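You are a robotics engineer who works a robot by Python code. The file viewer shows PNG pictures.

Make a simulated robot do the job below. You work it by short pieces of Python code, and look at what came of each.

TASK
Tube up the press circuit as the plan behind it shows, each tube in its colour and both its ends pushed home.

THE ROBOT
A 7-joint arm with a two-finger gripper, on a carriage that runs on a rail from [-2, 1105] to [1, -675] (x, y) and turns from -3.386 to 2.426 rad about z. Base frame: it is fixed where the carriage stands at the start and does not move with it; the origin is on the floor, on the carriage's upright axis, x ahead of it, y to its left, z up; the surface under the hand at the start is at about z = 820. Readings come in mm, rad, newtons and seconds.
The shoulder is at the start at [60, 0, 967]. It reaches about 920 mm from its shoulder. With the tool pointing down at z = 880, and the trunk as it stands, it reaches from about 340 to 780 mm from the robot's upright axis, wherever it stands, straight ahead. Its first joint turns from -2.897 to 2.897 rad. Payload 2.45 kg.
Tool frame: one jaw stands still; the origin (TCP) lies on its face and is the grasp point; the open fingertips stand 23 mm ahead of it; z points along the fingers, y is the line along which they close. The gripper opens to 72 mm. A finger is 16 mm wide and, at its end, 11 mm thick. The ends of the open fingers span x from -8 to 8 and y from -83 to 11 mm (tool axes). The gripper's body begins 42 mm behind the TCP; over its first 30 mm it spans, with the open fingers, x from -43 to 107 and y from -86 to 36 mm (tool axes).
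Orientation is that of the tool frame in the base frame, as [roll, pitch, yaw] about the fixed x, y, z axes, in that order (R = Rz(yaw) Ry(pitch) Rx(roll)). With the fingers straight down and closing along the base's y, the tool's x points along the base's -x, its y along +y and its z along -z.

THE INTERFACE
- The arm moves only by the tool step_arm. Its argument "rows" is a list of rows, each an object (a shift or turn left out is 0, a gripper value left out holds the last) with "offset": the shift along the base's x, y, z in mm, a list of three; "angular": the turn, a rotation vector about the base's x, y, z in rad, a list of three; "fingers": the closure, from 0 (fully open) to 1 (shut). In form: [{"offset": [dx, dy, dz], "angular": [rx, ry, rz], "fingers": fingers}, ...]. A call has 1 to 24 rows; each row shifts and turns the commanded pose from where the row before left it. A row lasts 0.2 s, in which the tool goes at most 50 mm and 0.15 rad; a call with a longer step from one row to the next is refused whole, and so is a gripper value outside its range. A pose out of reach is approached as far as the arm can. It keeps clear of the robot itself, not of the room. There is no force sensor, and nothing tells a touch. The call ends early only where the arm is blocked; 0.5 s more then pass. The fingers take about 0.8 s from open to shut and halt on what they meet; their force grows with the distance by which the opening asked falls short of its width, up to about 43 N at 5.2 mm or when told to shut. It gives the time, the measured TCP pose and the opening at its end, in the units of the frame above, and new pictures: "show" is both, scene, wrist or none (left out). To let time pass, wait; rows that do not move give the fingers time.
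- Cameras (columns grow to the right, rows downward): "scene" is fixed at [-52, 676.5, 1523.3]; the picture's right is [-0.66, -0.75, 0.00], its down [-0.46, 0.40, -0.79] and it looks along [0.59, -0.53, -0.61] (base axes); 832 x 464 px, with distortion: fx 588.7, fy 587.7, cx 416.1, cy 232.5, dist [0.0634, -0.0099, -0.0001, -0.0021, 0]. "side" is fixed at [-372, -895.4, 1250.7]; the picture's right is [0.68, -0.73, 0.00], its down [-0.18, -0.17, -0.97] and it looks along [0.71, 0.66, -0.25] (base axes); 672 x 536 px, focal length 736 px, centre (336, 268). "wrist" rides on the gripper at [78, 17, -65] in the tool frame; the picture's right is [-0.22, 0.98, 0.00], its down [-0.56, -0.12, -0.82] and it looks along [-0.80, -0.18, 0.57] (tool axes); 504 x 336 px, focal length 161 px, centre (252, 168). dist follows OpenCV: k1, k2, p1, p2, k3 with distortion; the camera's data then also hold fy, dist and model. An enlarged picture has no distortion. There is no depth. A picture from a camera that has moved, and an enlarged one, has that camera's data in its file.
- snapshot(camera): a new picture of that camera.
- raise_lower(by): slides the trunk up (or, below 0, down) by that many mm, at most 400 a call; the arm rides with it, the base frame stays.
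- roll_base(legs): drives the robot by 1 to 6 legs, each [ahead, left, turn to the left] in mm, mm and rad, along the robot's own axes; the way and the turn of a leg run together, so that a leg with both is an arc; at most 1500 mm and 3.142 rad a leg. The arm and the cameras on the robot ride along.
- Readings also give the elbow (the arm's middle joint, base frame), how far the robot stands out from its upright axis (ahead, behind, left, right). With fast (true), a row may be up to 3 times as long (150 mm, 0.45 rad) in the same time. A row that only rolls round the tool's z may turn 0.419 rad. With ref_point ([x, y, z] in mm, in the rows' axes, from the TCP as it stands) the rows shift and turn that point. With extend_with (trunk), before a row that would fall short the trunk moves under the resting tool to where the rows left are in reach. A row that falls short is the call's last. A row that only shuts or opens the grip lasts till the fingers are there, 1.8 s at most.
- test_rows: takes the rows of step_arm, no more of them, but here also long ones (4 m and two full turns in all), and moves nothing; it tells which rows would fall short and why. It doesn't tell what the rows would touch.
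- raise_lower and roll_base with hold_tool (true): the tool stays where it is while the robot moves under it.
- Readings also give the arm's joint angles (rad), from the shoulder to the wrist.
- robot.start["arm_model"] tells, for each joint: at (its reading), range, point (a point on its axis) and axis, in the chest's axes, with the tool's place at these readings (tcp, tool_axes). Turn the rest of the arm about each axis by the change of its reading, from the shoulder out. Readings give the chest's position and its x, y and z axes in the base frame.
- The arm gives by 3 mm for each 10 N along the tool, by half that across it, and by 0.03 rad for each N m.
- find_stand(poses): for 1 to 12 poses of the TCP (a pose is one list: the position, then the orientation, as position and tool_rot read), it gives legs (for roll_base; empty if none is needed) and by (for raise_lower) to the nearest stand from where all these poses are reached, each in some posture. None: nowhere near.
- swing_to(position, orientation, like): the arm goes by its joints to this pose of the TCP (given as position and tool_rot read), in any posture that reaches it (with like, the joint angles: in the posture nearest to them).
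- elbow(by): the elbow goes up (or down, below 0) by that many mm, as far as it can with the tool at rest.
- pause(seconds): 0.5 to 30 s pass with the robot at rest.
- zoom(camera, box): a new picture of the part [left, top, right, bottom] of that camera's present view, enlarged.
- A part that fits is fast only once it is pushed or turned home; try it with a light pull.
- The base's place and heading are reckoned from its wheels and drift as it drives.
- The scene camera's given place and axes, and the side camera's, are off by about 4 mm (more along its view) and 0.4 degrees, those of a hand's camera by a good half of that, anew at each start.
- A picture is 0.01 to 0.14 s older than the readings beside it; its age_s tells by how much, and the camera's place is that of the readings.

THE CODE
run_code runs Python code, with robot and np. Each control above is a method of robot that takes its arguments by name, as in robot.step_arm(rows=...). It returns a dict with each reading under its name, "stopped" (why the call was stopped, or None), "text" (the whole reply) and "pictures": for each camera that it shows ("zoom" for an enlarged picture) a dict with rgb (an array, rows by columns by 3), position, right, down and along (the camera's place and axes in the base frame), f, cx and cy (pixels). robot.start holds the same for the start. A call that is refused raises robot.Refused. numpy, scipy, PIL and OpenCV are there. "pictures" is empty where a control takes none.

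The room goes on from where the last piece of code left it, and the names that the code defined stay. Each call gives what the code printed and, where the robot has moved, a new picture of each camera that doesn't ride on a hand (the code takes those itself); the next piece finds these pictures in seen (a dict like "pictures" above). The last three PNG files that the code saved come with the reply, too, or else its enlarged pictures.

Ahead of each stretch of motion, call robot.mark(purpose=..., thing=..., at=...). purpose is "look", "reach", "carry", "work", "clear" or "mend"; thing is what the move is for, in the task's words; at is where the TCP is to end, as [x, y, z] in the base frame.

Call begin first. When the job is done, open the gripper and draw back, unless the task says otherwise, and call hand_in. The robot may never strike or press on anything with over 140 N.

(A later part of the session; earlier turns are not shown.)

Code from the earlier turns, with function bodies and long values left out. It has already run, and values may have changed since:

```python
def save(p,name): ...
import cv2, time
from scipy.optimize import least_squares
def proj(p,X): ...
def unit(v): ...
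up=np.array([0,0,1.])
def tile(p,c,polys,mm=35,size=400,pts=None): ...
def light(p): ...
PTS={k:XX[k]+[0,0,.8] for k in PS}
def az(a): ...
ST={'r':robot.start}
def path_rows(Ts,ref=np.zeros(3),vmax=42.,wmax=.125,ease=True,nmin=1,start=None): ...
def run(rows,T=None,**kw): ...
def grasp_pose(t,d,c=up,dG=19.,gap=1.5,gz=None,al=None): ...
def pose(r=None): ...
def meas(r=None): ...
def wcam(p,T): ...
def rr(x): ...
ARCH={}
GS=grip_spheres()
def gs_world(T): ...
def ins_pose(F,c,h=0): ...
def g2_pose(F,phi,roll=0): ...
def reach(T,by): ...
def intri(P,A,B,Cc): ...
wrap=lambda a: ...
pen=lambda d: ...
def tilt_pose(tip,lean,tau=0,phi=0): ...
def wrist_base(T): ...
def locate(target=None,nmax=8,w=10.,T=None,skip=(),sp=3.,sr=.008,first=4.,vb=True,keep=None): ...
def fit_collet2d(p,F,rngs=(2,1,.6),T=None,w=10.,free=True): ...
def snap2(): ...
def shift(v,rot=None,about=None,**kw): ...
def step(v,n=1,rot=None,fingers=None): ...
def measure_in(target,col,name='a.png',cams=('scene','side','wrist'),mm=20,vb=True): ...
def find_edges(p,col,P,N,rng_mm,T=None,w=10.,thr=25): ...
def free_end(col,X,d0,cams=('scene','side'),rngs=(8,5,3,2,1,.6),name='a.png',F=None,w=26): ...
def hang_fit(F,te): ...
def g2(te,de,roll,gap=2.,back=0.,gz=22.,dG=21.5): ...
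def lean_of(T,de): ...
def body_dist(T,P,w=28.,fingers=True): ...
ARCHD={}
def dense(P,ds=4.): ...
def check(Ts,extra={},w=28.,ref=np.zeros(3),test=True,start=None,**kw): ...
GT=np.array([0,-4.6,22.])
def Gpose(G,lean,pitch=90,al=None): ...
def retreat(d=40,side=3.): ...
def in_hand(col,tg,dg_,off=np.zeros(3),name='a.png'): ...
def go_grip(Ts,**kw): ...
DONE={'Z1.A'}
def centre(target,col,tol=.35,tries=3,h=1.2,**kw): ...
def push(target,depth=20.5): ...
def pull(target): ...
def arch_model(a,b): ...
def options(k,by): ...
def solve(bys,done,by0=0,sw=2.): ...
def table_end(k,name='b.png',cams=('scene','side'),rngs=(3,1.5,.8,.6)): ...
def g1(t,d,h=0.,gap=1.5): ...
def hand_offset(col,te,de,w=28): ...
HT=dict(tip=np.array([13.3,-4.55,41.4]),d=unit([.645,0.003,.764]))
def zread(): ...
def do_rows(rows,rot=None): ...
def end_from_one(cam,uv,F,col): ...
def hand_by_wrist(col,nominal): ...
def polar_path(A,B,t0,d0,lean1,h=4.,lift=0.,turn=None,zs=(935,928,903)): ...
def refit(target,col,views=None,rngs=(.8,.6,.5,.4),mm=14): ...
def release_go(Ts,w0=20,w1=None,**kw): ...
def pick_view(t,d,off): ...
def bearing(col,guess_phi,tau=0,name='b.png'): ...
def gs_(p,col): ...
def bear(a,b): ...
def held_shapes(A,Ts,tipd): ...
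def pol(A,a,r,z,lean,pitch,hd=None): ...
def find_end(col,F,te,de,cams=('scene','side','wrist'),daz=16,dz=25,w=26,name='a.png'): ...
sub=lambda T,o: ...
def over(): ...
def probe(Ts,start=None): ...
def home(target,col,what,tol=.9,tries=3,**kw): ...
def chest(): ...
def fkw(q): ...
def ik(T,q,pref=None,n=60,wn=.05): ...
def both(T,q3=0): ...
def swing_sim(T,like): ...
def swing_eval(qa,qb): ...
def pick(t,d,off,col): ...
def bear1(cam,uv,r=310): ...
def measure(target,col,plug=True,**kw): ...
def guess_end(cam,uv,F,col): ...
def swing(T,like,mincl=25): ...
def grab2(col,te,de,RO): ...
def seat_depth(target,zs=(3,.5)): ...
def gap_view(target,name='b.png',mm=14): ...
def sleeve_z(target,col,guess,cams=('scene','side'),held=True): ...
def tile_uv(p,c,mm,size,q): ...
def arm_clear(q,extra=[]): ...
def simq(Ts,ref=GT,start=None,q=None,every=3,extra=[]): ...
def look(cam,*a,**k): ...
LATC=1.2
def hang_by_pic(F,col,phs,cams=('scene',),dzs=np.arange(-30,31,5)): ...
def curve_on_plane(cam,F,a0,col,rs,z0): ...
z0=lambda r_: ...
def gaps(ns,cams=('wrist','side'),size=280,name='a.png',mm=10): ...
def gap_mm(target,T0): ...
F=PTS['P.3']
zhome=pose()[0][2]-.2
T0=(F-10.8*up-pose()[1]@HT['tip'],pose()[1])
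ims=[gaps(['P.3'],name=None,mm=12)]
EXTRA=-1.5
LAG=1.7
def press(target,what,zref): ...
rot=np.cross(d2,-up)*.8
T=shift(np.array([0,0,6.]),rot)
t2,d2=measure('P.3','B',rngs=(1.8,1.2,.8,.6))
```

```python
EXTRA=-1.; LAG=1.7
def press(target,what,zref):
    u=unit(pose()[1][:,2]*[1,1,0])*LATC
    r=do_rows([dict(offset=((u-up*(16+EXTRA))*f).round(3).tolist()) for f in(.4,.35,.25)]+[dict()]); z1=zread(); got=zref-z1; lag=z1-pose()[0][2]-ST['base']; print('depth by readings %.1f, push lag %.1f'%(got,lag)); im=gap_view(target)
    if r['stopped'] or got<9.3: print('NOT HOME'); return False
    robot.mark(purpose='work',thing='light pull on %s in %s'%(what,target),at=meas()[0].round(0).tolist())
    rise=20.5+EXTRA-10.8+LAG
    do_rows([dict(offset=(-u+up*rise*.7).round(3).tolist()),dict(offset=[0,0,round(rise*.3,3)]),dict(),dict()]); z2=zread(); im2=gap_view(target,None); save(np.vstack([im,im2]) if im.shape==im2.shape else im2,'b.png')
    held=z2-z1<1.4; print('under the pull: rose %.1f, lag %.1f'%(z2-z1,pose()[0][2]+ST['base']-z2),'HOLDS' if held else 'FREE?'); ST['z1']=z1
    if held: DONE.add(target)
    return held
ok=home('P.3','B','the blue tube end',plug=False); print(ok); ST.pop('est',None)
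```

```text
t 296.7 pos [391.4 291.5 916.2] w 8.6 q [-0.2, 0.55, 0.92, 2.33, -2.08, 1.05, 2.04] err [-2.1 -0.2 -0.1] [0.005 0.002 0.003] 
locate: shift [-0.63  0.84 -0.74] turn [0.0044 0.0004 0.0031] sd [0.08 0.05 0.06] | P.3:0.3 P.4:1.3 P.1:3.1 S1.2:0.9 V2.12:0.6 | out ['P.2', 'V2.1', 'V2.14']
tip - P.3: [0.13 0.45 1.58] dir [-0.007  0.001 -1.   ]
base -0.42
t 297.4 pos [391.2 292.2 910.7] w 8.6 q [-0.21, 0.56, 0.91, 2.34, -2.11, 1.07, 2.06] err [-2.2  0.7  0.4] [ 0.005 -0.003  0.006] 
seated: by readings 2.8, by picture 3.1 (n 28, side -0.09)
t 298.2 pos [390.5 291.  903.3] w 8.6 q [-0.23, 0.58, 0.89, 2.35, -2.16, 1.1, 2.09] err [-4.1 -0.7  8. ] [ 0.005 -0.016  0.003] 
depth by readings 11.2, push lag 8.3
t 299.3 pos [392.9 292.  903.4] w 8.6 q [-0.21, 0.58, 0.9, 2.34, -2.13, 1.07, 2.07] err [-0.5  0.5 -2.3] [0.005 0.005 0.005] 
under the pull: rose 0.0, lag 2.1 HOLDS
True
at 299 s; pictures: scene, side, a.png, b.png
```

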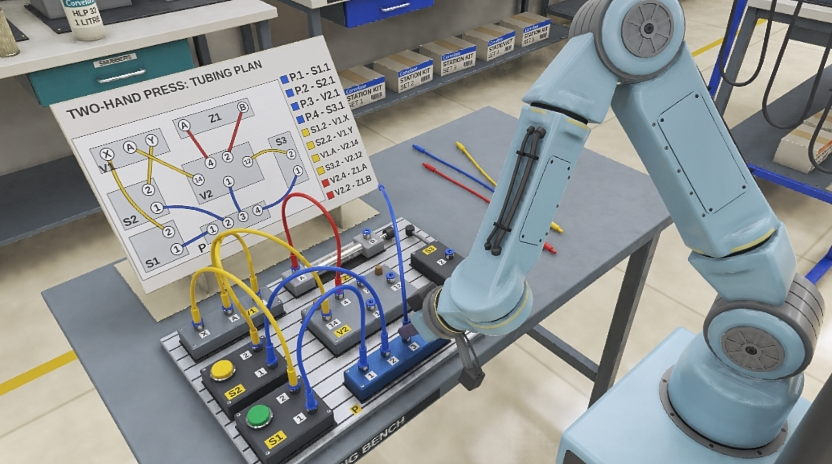

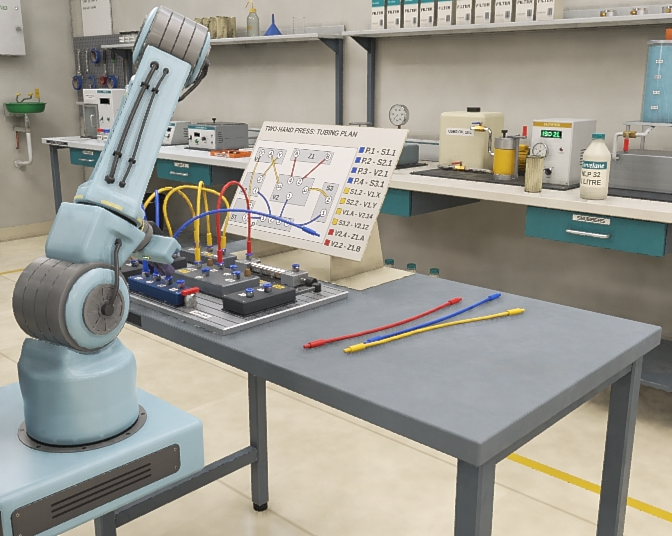

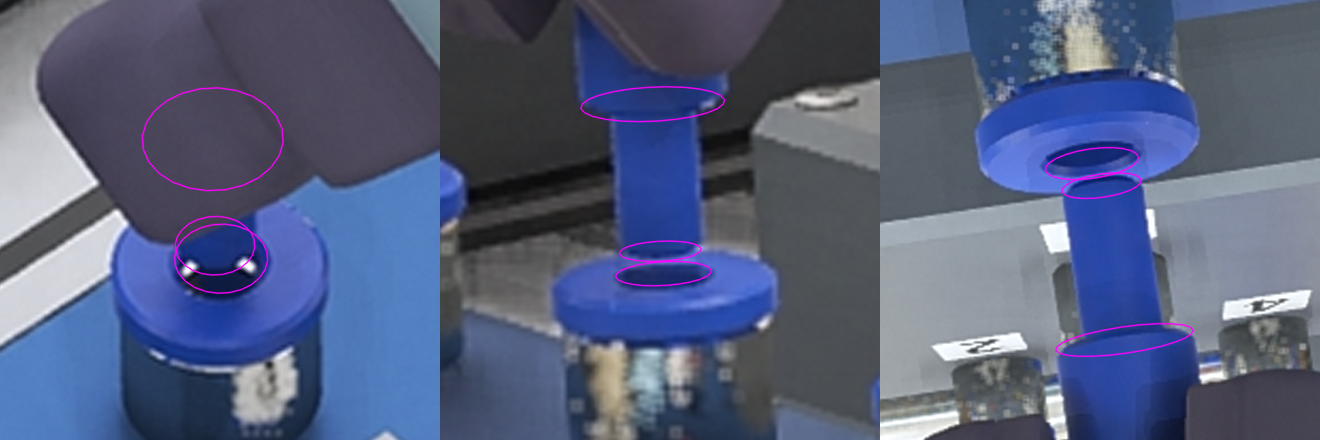

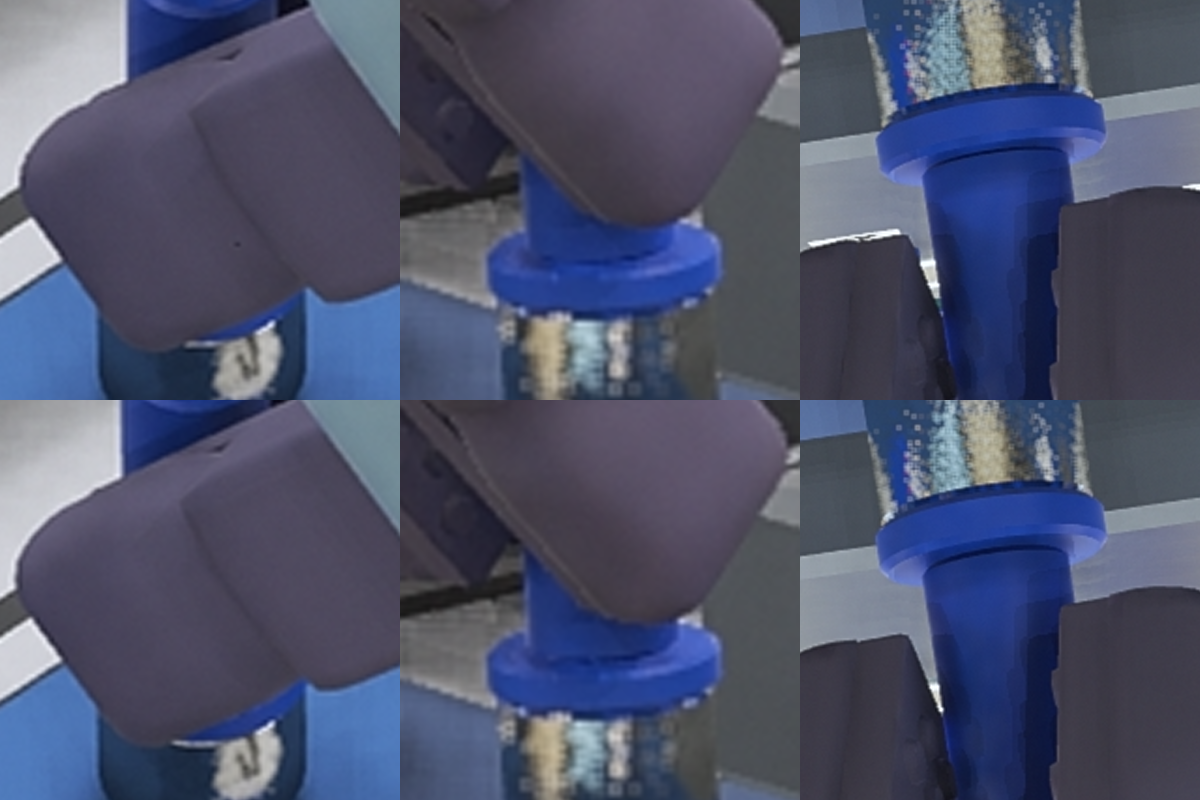

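```python
ims=[]
for cam,c in(('scene',[440,420,950]),('side',[440,420,950])):
    p=look(cam,c,150); ims.append(tile(p,c,[ARCH['b1'],ARCH['y1'],ARCH['b2']],140,800))
save(np.hstack(ims),'a.png')
HT0_=dict(HT); HN=dict(tip=np.array([13.9,-4.45,39.5]),d=unit([.643,0,.766]))
def regrip(F,lean,gap=1.5,back=0.,al=None):
    p,R=grasp_pose(F-10.3*up,-up,az(lean),dG=22.5,gap=gap,gz=21.5,al=al); return (p-R[:,2]*back,R)
for nm,leans in(('P.1',(170,180,190,200)),('S1.2',(90,100,110,120,140,220,235,250)),('S1.1',(140,160,180))):
    for lean in leans:
        T=regrip(PTS[nm],lean); print(nm,lean,{k:(round(body_dist(T,dense(v[np.linalg.norm((v-PTS[nm])[:,:2],axis=1)+np.maximum(0,v[:,2]-925)>12]),18)[0]),body_dist(T,dense(v[np.linalg.norm((v-PTS[nm])[:,:2],axis=1)+np.maximum(0,v[:,2]-925)>12]),18)[1]) for k,v in ARCHD.items() if k in('b2','b1','y1')},'D %.0f'%np.linalg.norm(T[0]-181.6*T[1][:,2]-[60,-11,967]))
```

```text
P.1 170 {'b2': (12, 'mov'), 'y1': (73, 'body'), 'b1': (10, 'motor')} D 473
P.1 180 {'b2': (13, 'mov'), 'y1': (74, 'fix'), 'b1': (9, 'motor')} D 452
P.1 190 {'b2': (12, 'mov'), 'y1': (74, 'fix'), 'b1': (8, 'motor')} D 433
P.1 200 {'b2': (10, 'mov'), 'y1': (75, 'fix'), 'b1': (7, 'motor')} D 417
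S1.2 90 {'b2': (30, 'motor'), 'y1': (4, 'motor'), 'b1': (15, 'mov')} D 722
S1.2 100 {'b2': (34, 'motor'), 'y1': (7, 'motor'), 'b1': (11, 'body')} D 709
S1.2 110 {'b2': (34, 'fix'), 'y1': (10, 'motor'), 'b1': (4, 'body')} D 694
S1.2 120 {'b2': (35, 'fix'), 'y1': (13, 'motor'), 'b1': (-2, 'body')} D 676
S1.2 140 {'b2': (38, 'fix'), 'y1': (18, 'motor'), 'b1': (-10, 'body')} D 635
S1.2 220 {'b2': (25, 'body'), 'y1': (22, 'motor'), 'b1': (-5, 'body')} D 488
S1.2 235 {'b2': (15, 'wrist'), 'y1': (20, 'motor'), 'b1': (-6, 'flange')} D 483
S1.2 250 {'b2': (-9, 'flange'), 'y1': (17, 'motor'), 'b1': (-30, 'flange')} D 489
S1.1 140 {'b2': (80, 'fix'), 'y1': (23, 'fix'), 'b1': (4, 'motor')} D 618
S1.1 160 {'b2': (85, 'fix'), 'y1': (29, 'fix'), 'b1': (5, 'motor')} D 573
S1.1 180 {'b2': (61, 'body'), 'y1': (33, 'fix'), 'b1': (7, 'motor')} D 529
at 299 s; pictures: a.png
```

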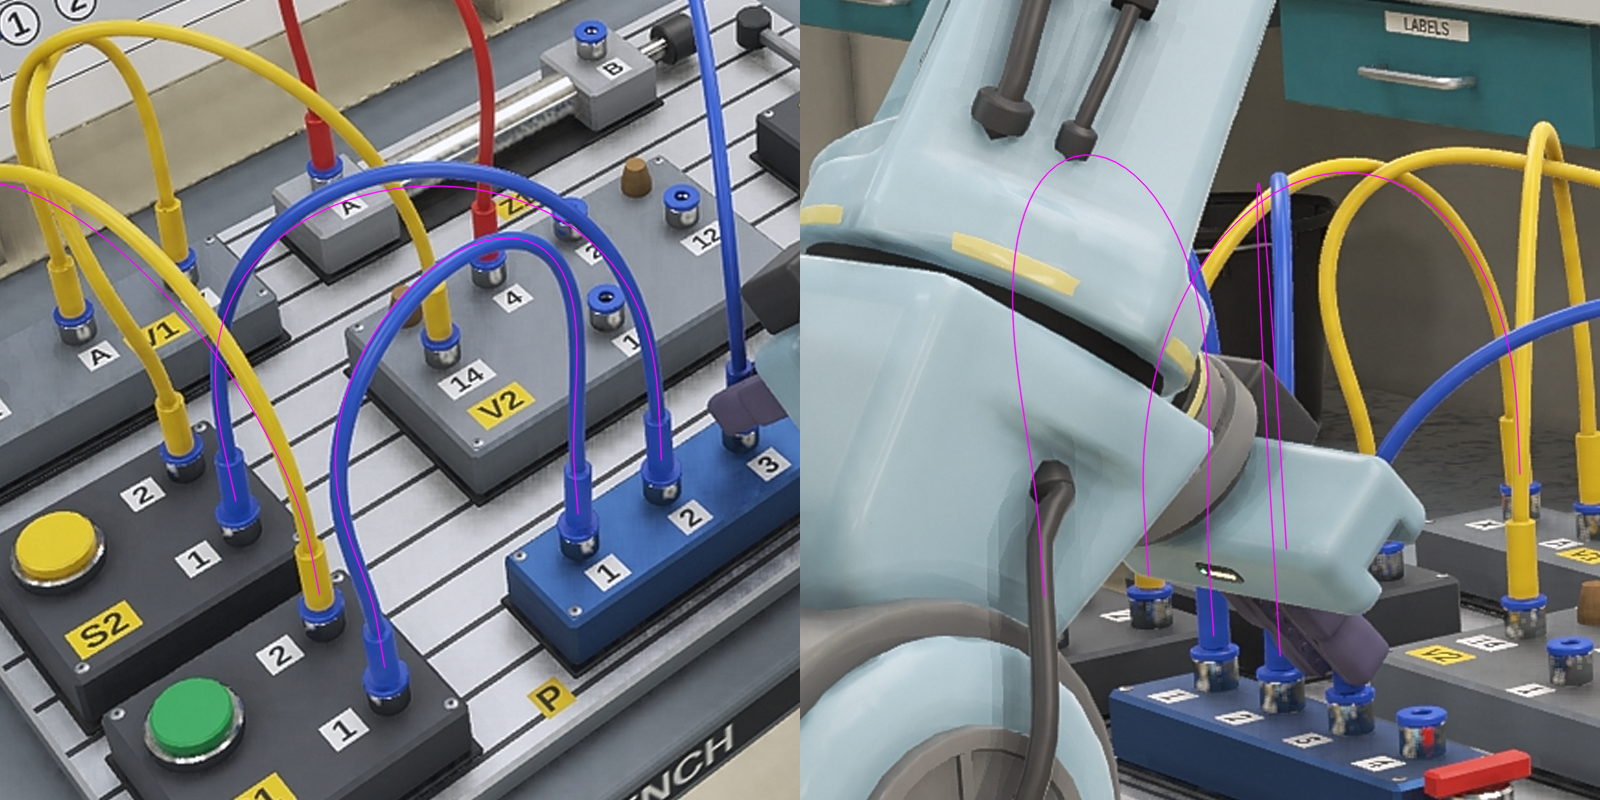

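```python
te3,de3=guess_end('side',(320,238),PTS['P.3'],'B'); H3=hang_fit(PTS['P.3'],te3)
F=PTS['P.1']; LN=182
Ts=[retreat(14,2),retreat(42,3),regrip(PTS['P.2'],186,3,48),regrip(F,LN,3,36)]
if check(Ts,{'b3':H3[5:]},ref=GT,w=17,vmax=32):
    robot.mark(purpose='mend',thing='press the blue tube end fully home in P.1',at=regrip(F,LN)[0].round(0).tolist())
    release_go(Ts,17,ref=GT,vmax=32); Te=locate('P.1',w=17); gaps(['P.3','P.2','P.1','S1.1','S1.2','S2.1'],name='b.png')
```

```text
guess [652. 115. 941.] az -36 misfit 0.6
[652.2 116.3 946. ] [ 0.815 -0.364 -0.451] [63] 1.0
6 rows; plan 327; lowest 881; b2 16(mov@84%), b1 15(mov@100%), b3 21(fix@0%)
every row is in reach
t 301.4 pos [368.7 379.4 931.7] w 16.7 q [-0.45, 0.63, 0.89, 2.07, -1.87, 1.28, 1.89] err [-2.9  1.9  0. ] [-0.     0.     0.003] 
locate: shift [-1.87  1.36 -1.15] turn [-0.0021  0.0016  0.0045] sd [0.07 0.08 0.06] | P.1:0.3 S1.1:0.8 P.2:0.6 P.3:0.9 S1.2:0.9 P.4:1.1 S2.1:0.9 | out ['V2.1']
at 301 s; pictures: scene, side, a.png, b.png
```

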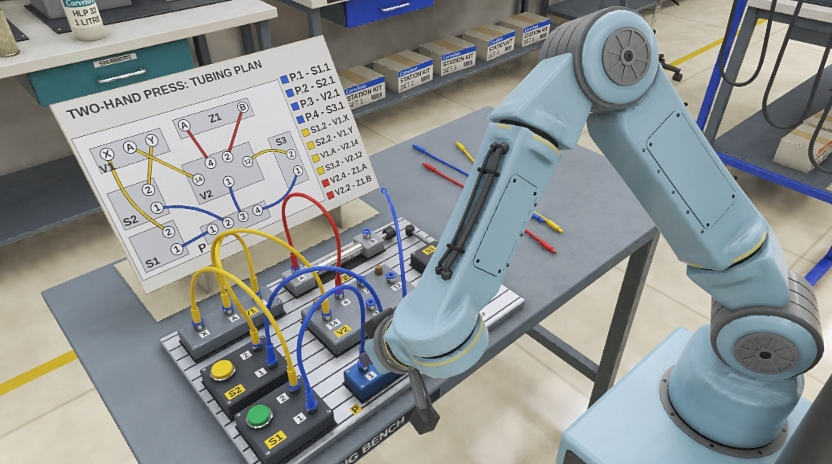

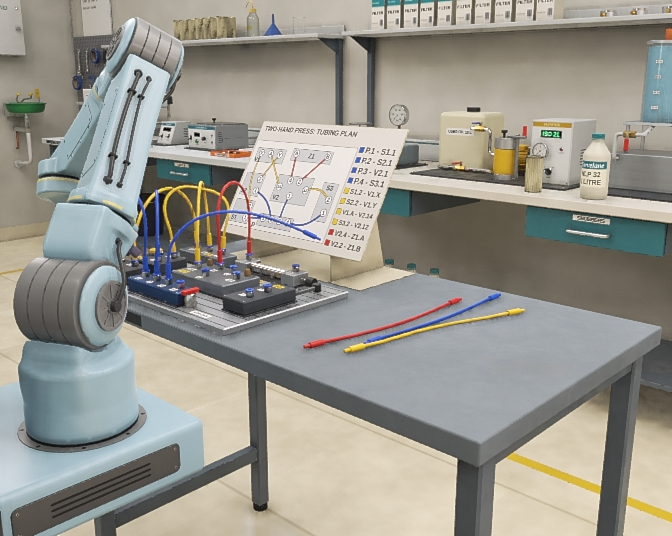

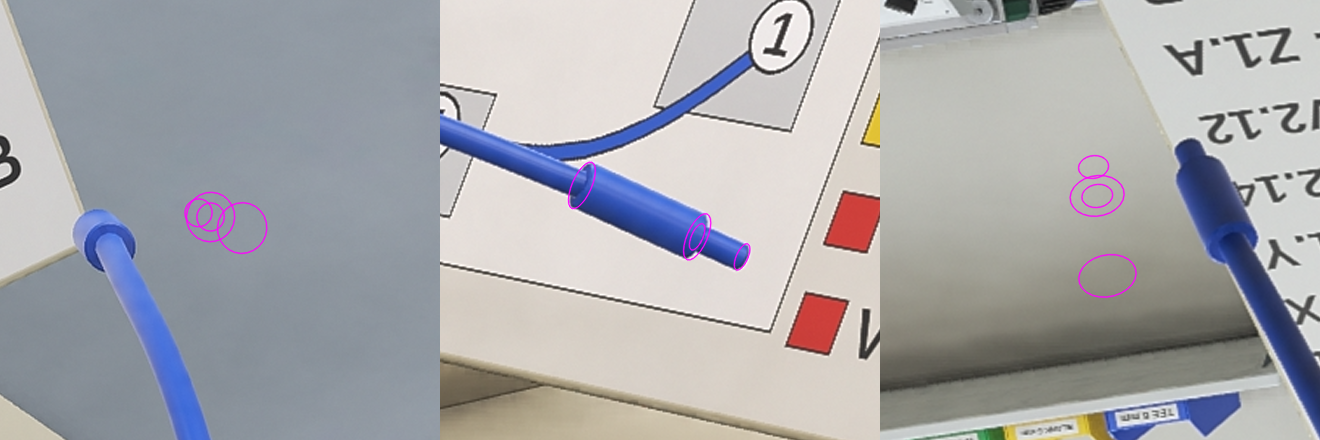

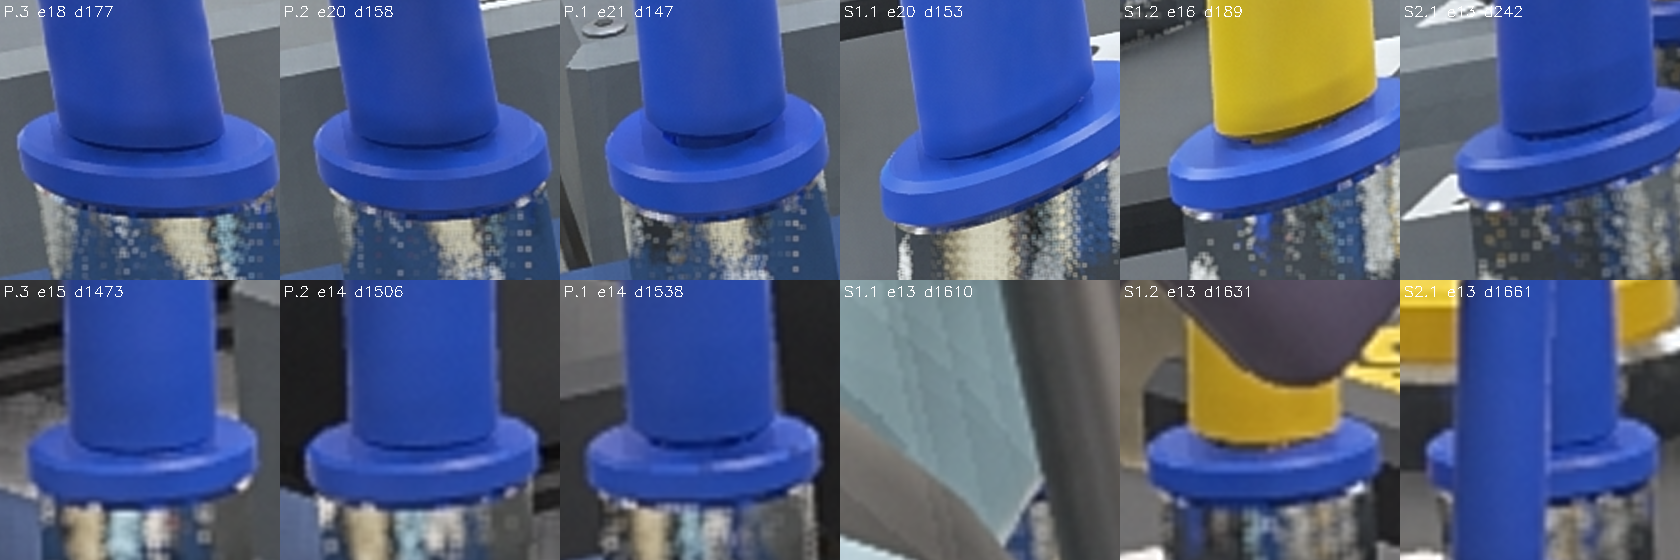

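```python
def repress(target,lean,out=.7,w=17):
    F=PTS[target]; off=ST['est'][0]+ST['est'][1]@GT-pose()[0]-pose()[1]@GT; print('offset',off.round(2))
    rows,_=path_rows([sub(regrip(F,lean,2.5,10),off),sub(regrip(F,lean,1.2),off)],ref=GT,vmax=18); T=sub(regrip(F,lean,-.5),off); y=T[1][:,1]
    r=run(rows+[dict(offset=(-y*1.7).round(3).tolist()),dict(fingers=1)],T); ST['cmd']=T; ST.pop('est',None)
    if r['stopped'] or not 7.5<r['width']<10.5: print('BAD GRIP'); return False
    im=gaps([target],name=None); u=unit(T[1][:,2]*[1,1,0])*1.0
    do_rows([dict(offset=((u-up*7.5)*f).round(3).tolist()) for f in(.55,.45)]+[dict(),dict()]); im2=gaps([target],name=None)
    robot.mark(purpose='work',thing='light pull on the tube end in '+target,at=meas()[0].round(0).tolist())
    h=7.5-out+1.4; do_rows([dict(offset=(-u+up*h*.7).round(3).tolist()),dict(offset=[0,0,round(h*.3,3)]),dict(),dict()]); save(np.hstack([im,im2,gaps([target],name=None)]),'b.png'); return True
repress('P.1',LN)
```

```text
offset [-1.88  1.39 -1.16]
t 303.9 pos [396.2 371.2 902.2] w 10.4 q [-0.44, 0.7, 0.84, 2.06, -1.93, 1.25, 1.92] err [-0.5 -2.2 -3. ] [-0.011  0.004 -0.01 ] 
t 305.0 pos [395.7 375.1 903.2] w 8.5 q [-0.44, 0.7, 0.84, 2.06, -1.96, 1.25, 1.94] err [-2.   1.6  5.5] [ 0.004 -0.01  -0.   ] 
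t 305.9 pos [396.1 375.1 903.3] w 8.5 q [-0.44, 0.69, 0.84, 2.06, -1.94, 1.24, 1.93] err [-0.6  1.7 -2.6] [ 0.004  0.002 -0.002]
at 306 s; pictures: scene, side, b.png
```

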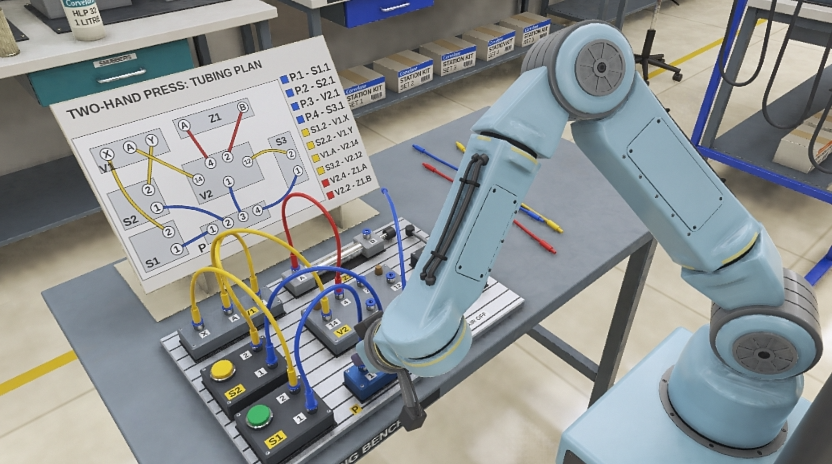

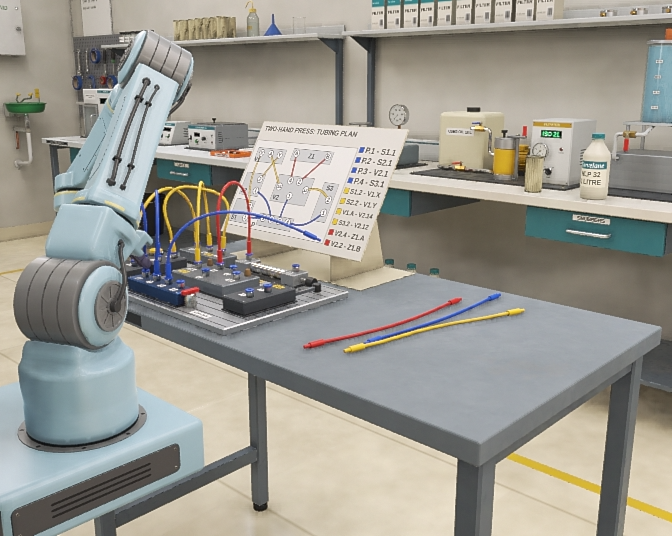

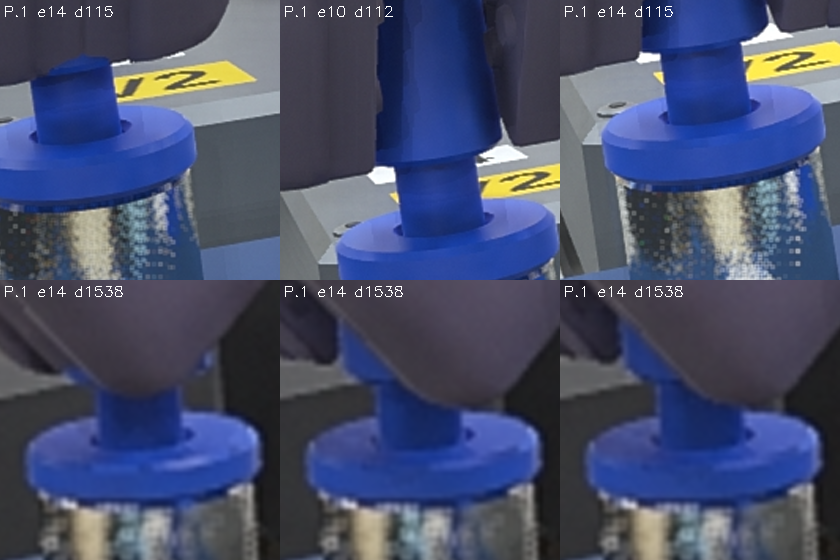

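```python
DONE.discard('P.1'); HT.update(tip=np.array([11.7,-4.4,35.4]),d=unit([.643,0,.766]))
robot.mark(purpose='mend',thing='blue tube end: lift it clear of P.1',at=(pose()[0]+[0,0,11]).round(0).tolist())
do_rows([dict(offset=[0,0,6.]),dict(offset=[0,0,5.5]),dict()]); ST.pop('est',None)
t2,d2=measure('P.1','B',rngs=(2.5,1.8,1.2,.8,.6))
```

```text
t 306.8 pos [395.5 374.  917. ] w 8.5 q [-0.43, 0.66, 0.86, 2.05, -1.91, 1.24, 1.9] err [-1.2  0.6 -0.4] [-0.    -0.004 -0.003] 
locate: shift [-1.1  -0.3  -0.55] turn [ 0.0004 -0.0021 -0.0039] sd [0.05 0.06 0.04] | P.1:0.2 P.2:0.6 S1.1:1.0 P.3:1.7 S1.2:3.3 P.4:5.1 S2.1:1.5 | out ['V2.1']
tip - P.1: [-0.47 -1.54  7.58] dir [-0.015 -0.013 -1.   ] {'n': [0, 26, 26], 'rms': 0.46, 'sd': [0.13, 0.18, 0.04, 0.01, 0.01]} 
  in hand [12.21 -4.37 34.04] [ 0.656 -0.013  0.754] change [-1.27 -0.01  0.71]
at 307 s; pictures: scene, side, a.png
```

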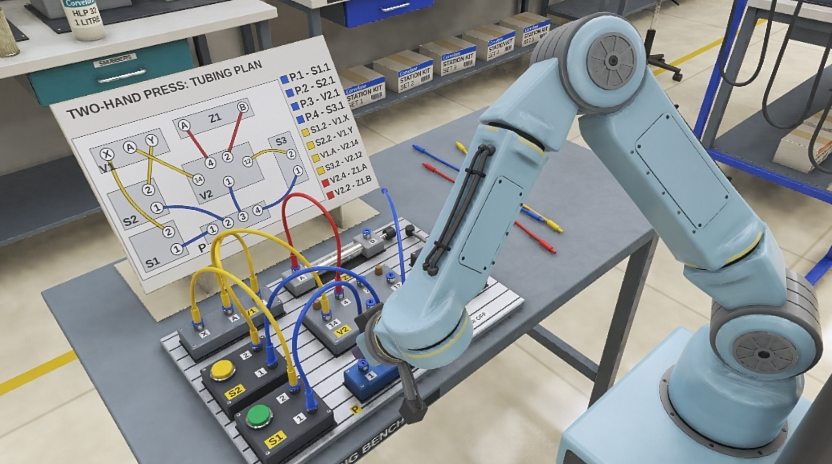

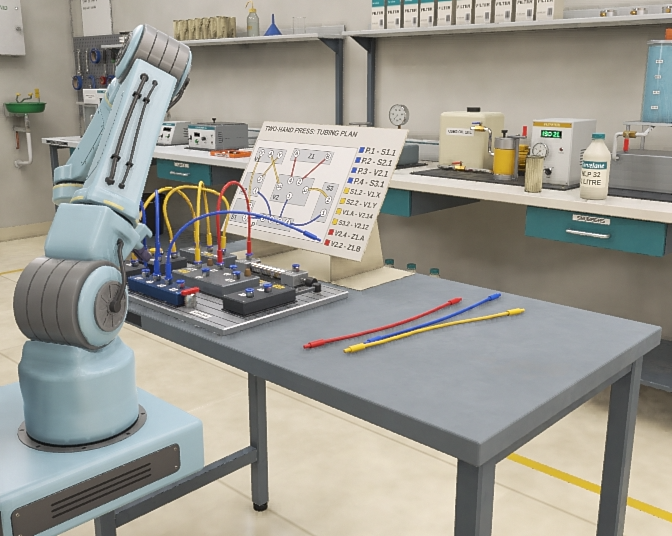

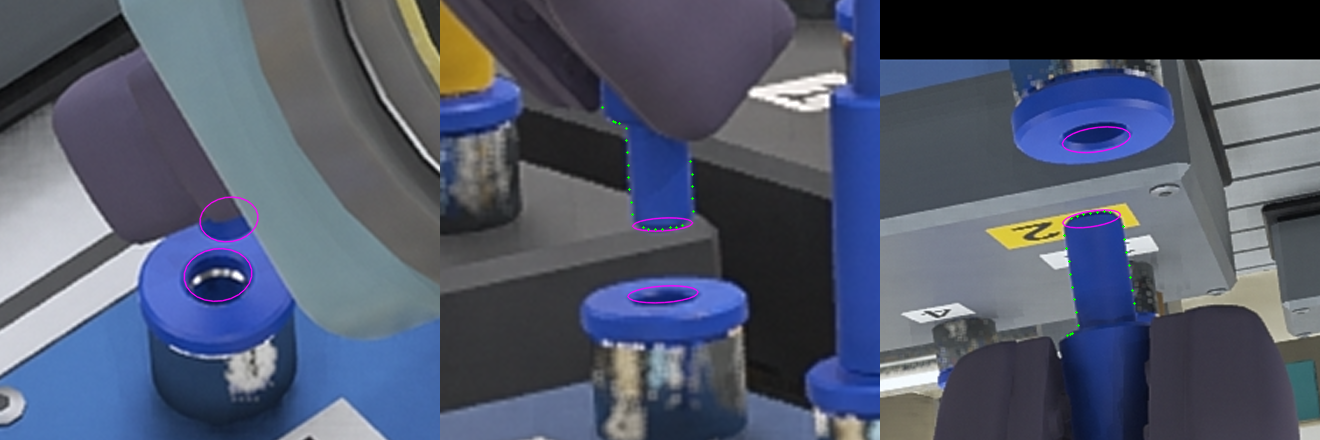

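```python
EXTRA=0.; LAG=1.3
ok=home('P.1','B','the blue tube end',plug=False); print(ok); ST.pop('est',None)
```

```text
t 307.3 pos [395.9 375.2 911.6] w 8.5 q [-0.44, 0.68, 0.85, 2.05, -1.92, 1.24, 1.91] err [-1.2  0.7  0.4] [-0.    -0.004 -0.003] 
locate: shift [-1.46  0.32 -0.67] turn [-0.0021 -0.0062 -0.0029] sd [0.07 0.06 0.06] | P.1:1.3 P.2:1.0 P.3:4.1 S1.2:0.8 P.4:1.0 S2.1:1.0 | out ['S1.1', 'V2.1']
tip - P.1: [-0.34  0.11  1.24] dir [-0.011 -0.016 -1.   ]
base 0.01
t 308.0 pos [395.1 375.1 907. ] w 8.5 q [-0.44, 0.69, 0.84, 2.06, -1.94, 1.24, 1.93] err [-2.2  0.6  1.6] [ 0.001 -0.005 -0.002] 
seated: by readings 2.9, by picture 2.7 (n 28, side -0.07)
t 308.9 pos [394.8 374.  899.7] w 8.5 q [-0.45, 0.7, 0.82, 2.06, -1.96, 1.25, 1.95] err [-3.7 -0.5 10.3] [ 0.002 -0.01  -0.005] 
depth by readings 10.5, push lag 10.0
t 309.8 pos [395.1 374.  899.9] w 8.5 q [-0.44, 0.71, 0.84, 2.06, -1.95, 1.25, 1.93] err [-2.2 -0.5 -0.5] [-0.002  0.002 -0.002] 
under the pull: rose -0.0, lag 1.1 HOLDS
True
at 310 s; pictures: scene, side, a.png, b.png
```

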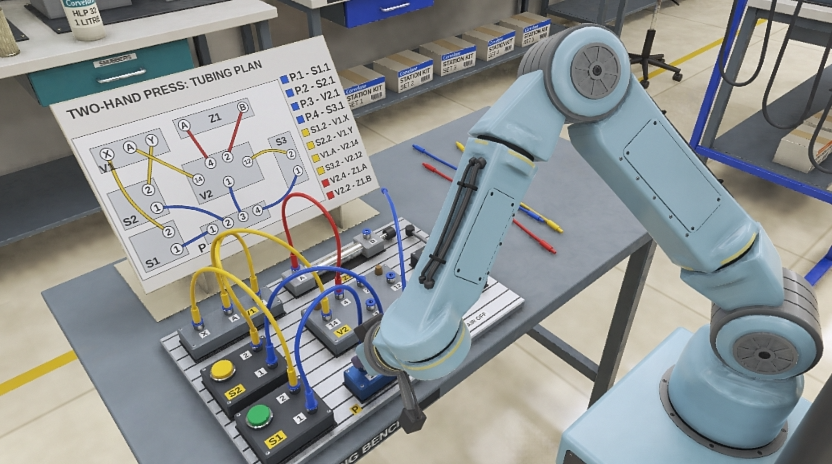

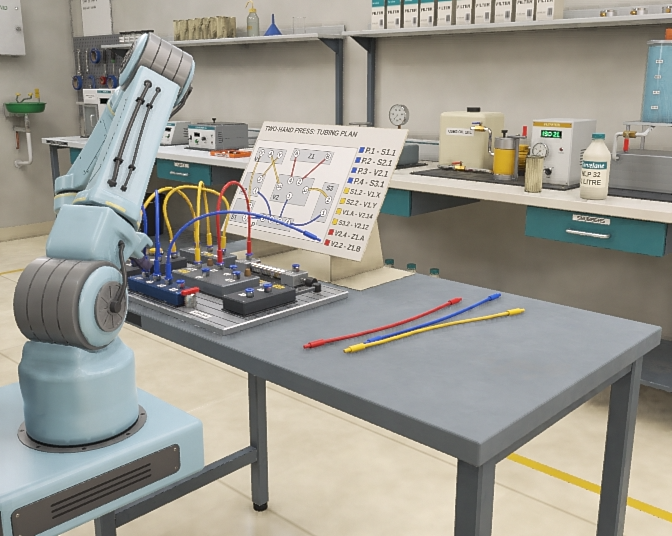

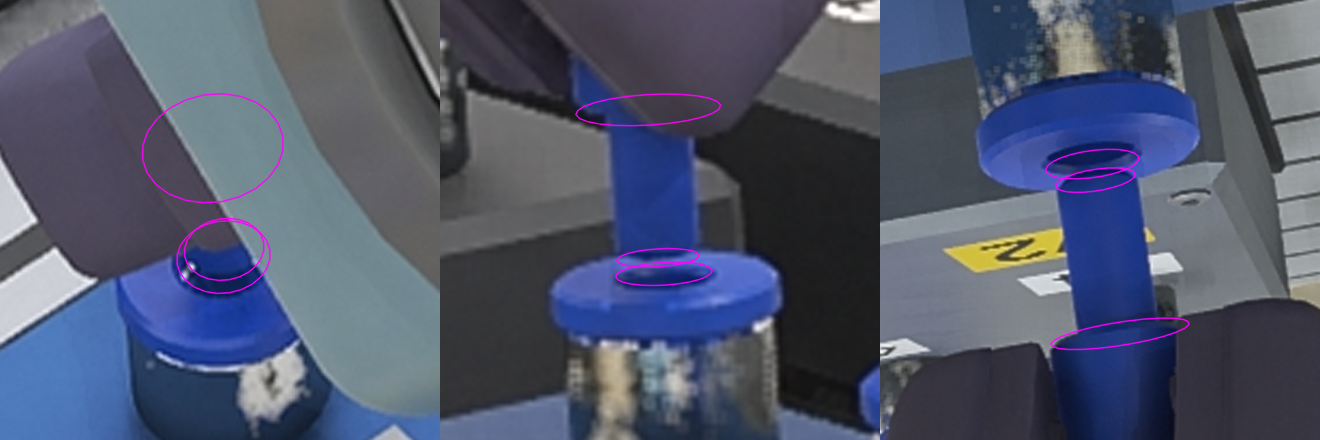

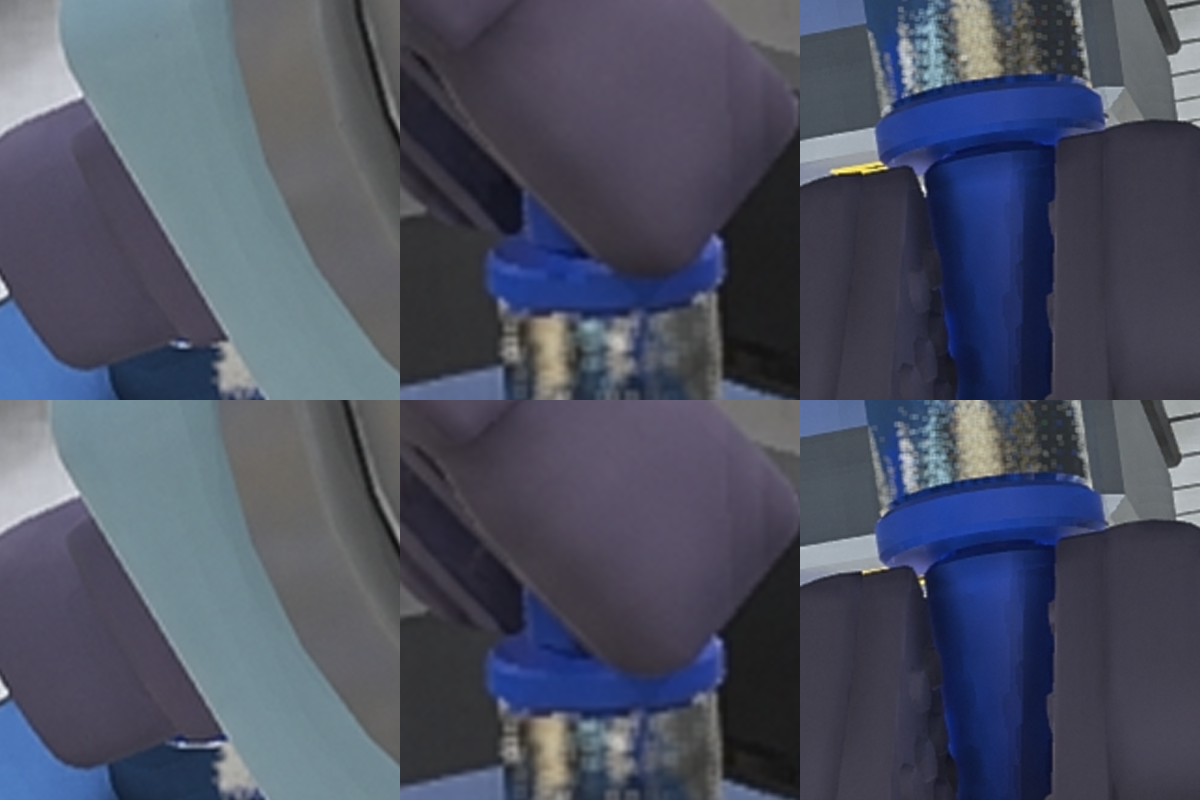

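```python
robot.mark(purpose='mend',thing='press the blue tube end fully home in P.1',at=(pose()[0]+[0,0,5]).round(0).tolist())
r=do_rows([dict(fingers=1-9.8/72),dict(offset=[0,0,5.]),dict(),dict()]); im=gaps(['P.1'],name=None,mm=14)
if 8.8<r['width']<11.5:
    r=do_rows([dict(fingers=1-6.2/72),dict()])
save(np.hstack([im,gaps(['P.1'],name=None,mm=14)]),'b.png')
```

```text
t 310.8 pos [396.1 376.1 904.7] w 10.2 q [-0.43, 0.7, 0.85, 2.06, -1.94, 1.25, 1.93] err [-1.2  1.6 -0.7] [ 0.007  0.    -0.003] 
t 311.6 pos [394.9 374.3 905.9] w 8.9 q [-0.43, 0.69, 0.85, 2.06, -1.94, 1.25, 1.93] err [-2.4 -0.2  0.5] [ 0.005 -0.002 -0.005]
at 312 s; pictures: scene, side, b.png
```

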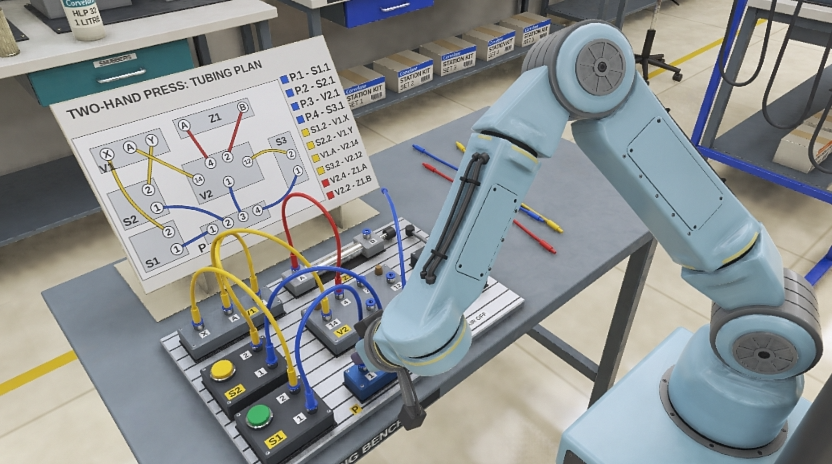

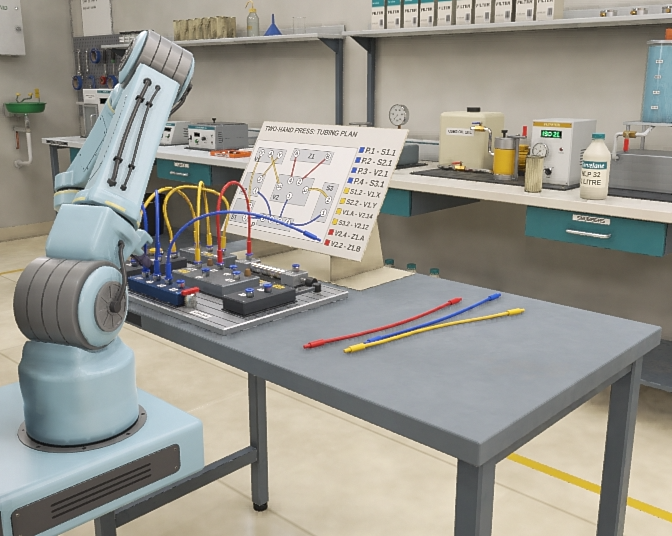

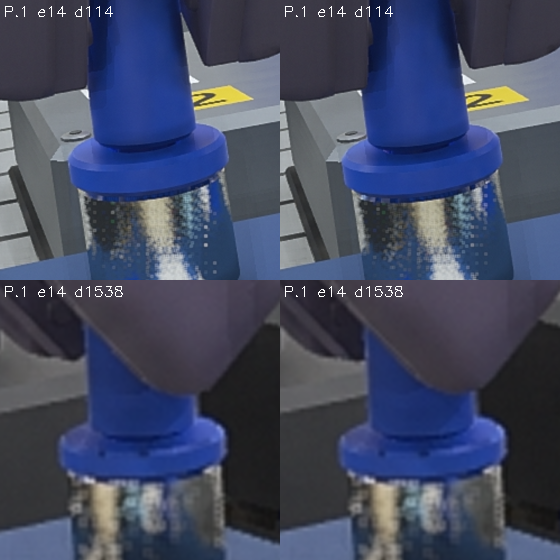

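```python
def last_press(target,out=.5,push=7.):
    im=gaps([target],name=None); u=unit(pose()[1][:,2]*[1,1,0])*1.0
    do_rows([dict(offset=((u-up*push)*f).round(3).tolist()) for f in(.55,.45)]+[dict(),dict()]); im2=gaps([target],name=None)
    robot.mark(purpose='work',thing='light pull on the tube end in '+target,at=meas()[0].round(0).tolist())
    h=push-out+1.3; do_rows([dict(offset=(-u+up*h*.7).round(3).tolist()),dict(offset=[0,0,round(h*.3,3)]),dict(),dict()]); save(np.hstack([im,im2,gaps([target],name=None)]),'b.png')
last_press('P.1')
```

```text
t 312.5 pos [394.9 375.5 904.9] w 8.9 q [-0.44, 0.7, 0.84, 2.06, -1.95, 1.26, 1.93] err [-3.4  1.   6.5] [ 0.001 -0.01  -0.005] 
t 313.4 pos [395.3 375.5 905.1] w 8.9 q [-0.43, 0.69, 0.85, 2.06, -1.94, 1.25, 1.92] err [-2.   1.  -1.1] [ 0.     0.004 -0.005]
at 313 s; pictures: scene, side, b.png
```

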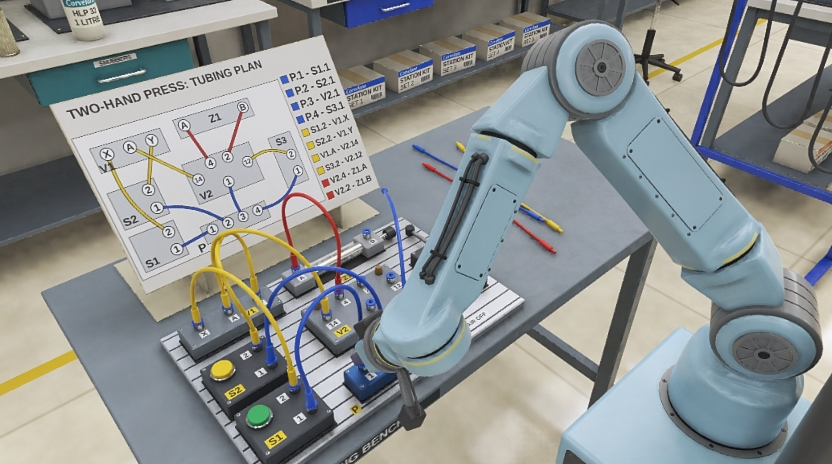

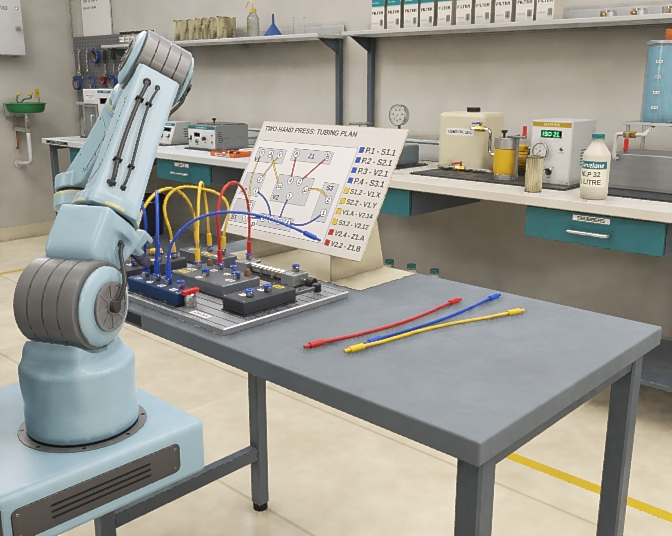

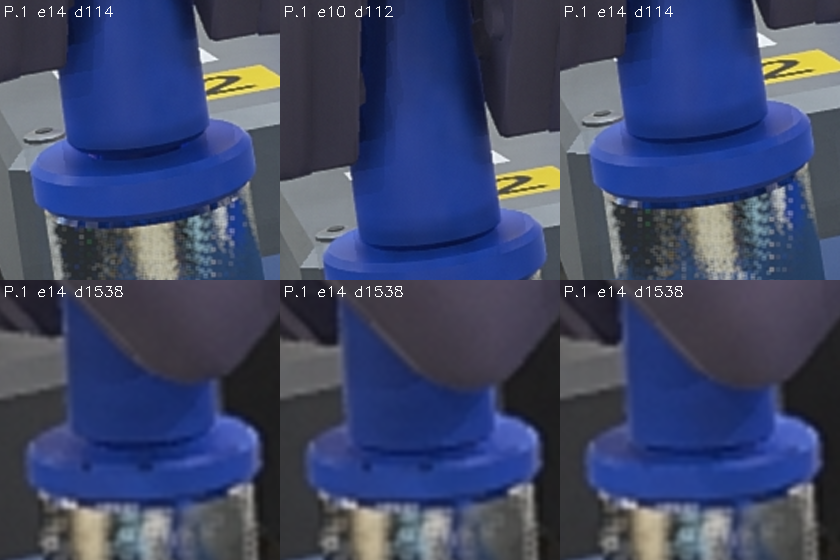

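```python
DONE.add('P.1'); F=PTS['S1.2']; LN=101
Ts=[retreat(14,2),retreat(45,3),Gpose([345,455,945],155,88),Gpose([385,535,950],118,90),regrip(F,LN,3,60),regrip(F,LN,3,34)]
ok=check(Ts,ref=GT,w=17,vmax=40); q=simq(Ts)
check([regrip(F,LN,2.5,10),regrip(F,LN,-.5)],ref=GT,w=17,start=Ts[-1],test=False)
T=regrip(F,LN,-.5); probe(Ts+[T,(T[0]-7*up,T[1])])
W=gs_world((T[0]-1*up,T[1])); print('camera',W[-6].round(0),'to S1 button',(np.linalg.norm(W-[434,520,874],axis=1)-GS[:,3]).min().round(0))
```

```text
14 rows; plan 293; lowest 884; b2 11(mov@0%), y1 13(fix@100%), b1 1(fix@0%)
would fall short: row 11, 12 (row 11: the arm is stretched; short by 5.0 mm and 0.035 rad; another posture of the arm reaches the last pose; with extend_with the robot looks for a place from which the rows are in reach)
0 [-0.43  0.69  0.85  2.06 -1.94  1.25  1.92] 0.000 D 448 arm axis to tubes 128
3 [-0.59  0.65  0.87  1.9  -1.73  1.5   1.85] 0.000 D 491 arm axis to tubes 180
6 [-0.85  0.8   0.7   1.46 -1.67  1.86  1.76] 0.000 D 598 arm axis to tubes 190
9 [-1.07  1.02  0.44  0.86 -1.7   2.26  1.49] 0.000 D 697 arm axis to tubes 174
12 [-1.1   1.29  0.25  0.22 -2.61 -2.89  0.4 ] 0.078 D 734 arm axis to tubes 117
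14 [-1.05  1.23  0.02  0.46 -2.56 -2.61  0.29] 0.000 D 729 arm axis to tubes 77
3 rows; plan 285; lowest 882; y1 2(fix@100%), b1 10(body@100%)
would fall short: row 5 (row 5: joint 6 at its end (1 is at the shoulder); short by 34.0 mm and 0.157 rad; another posture of the arm reaches the last pose; with extend_with the robot looks for a place from which the rows are in reach)
camera [440. 591. 903.] to S1 button 42.0
at 313 s; pictures: scene, side
```

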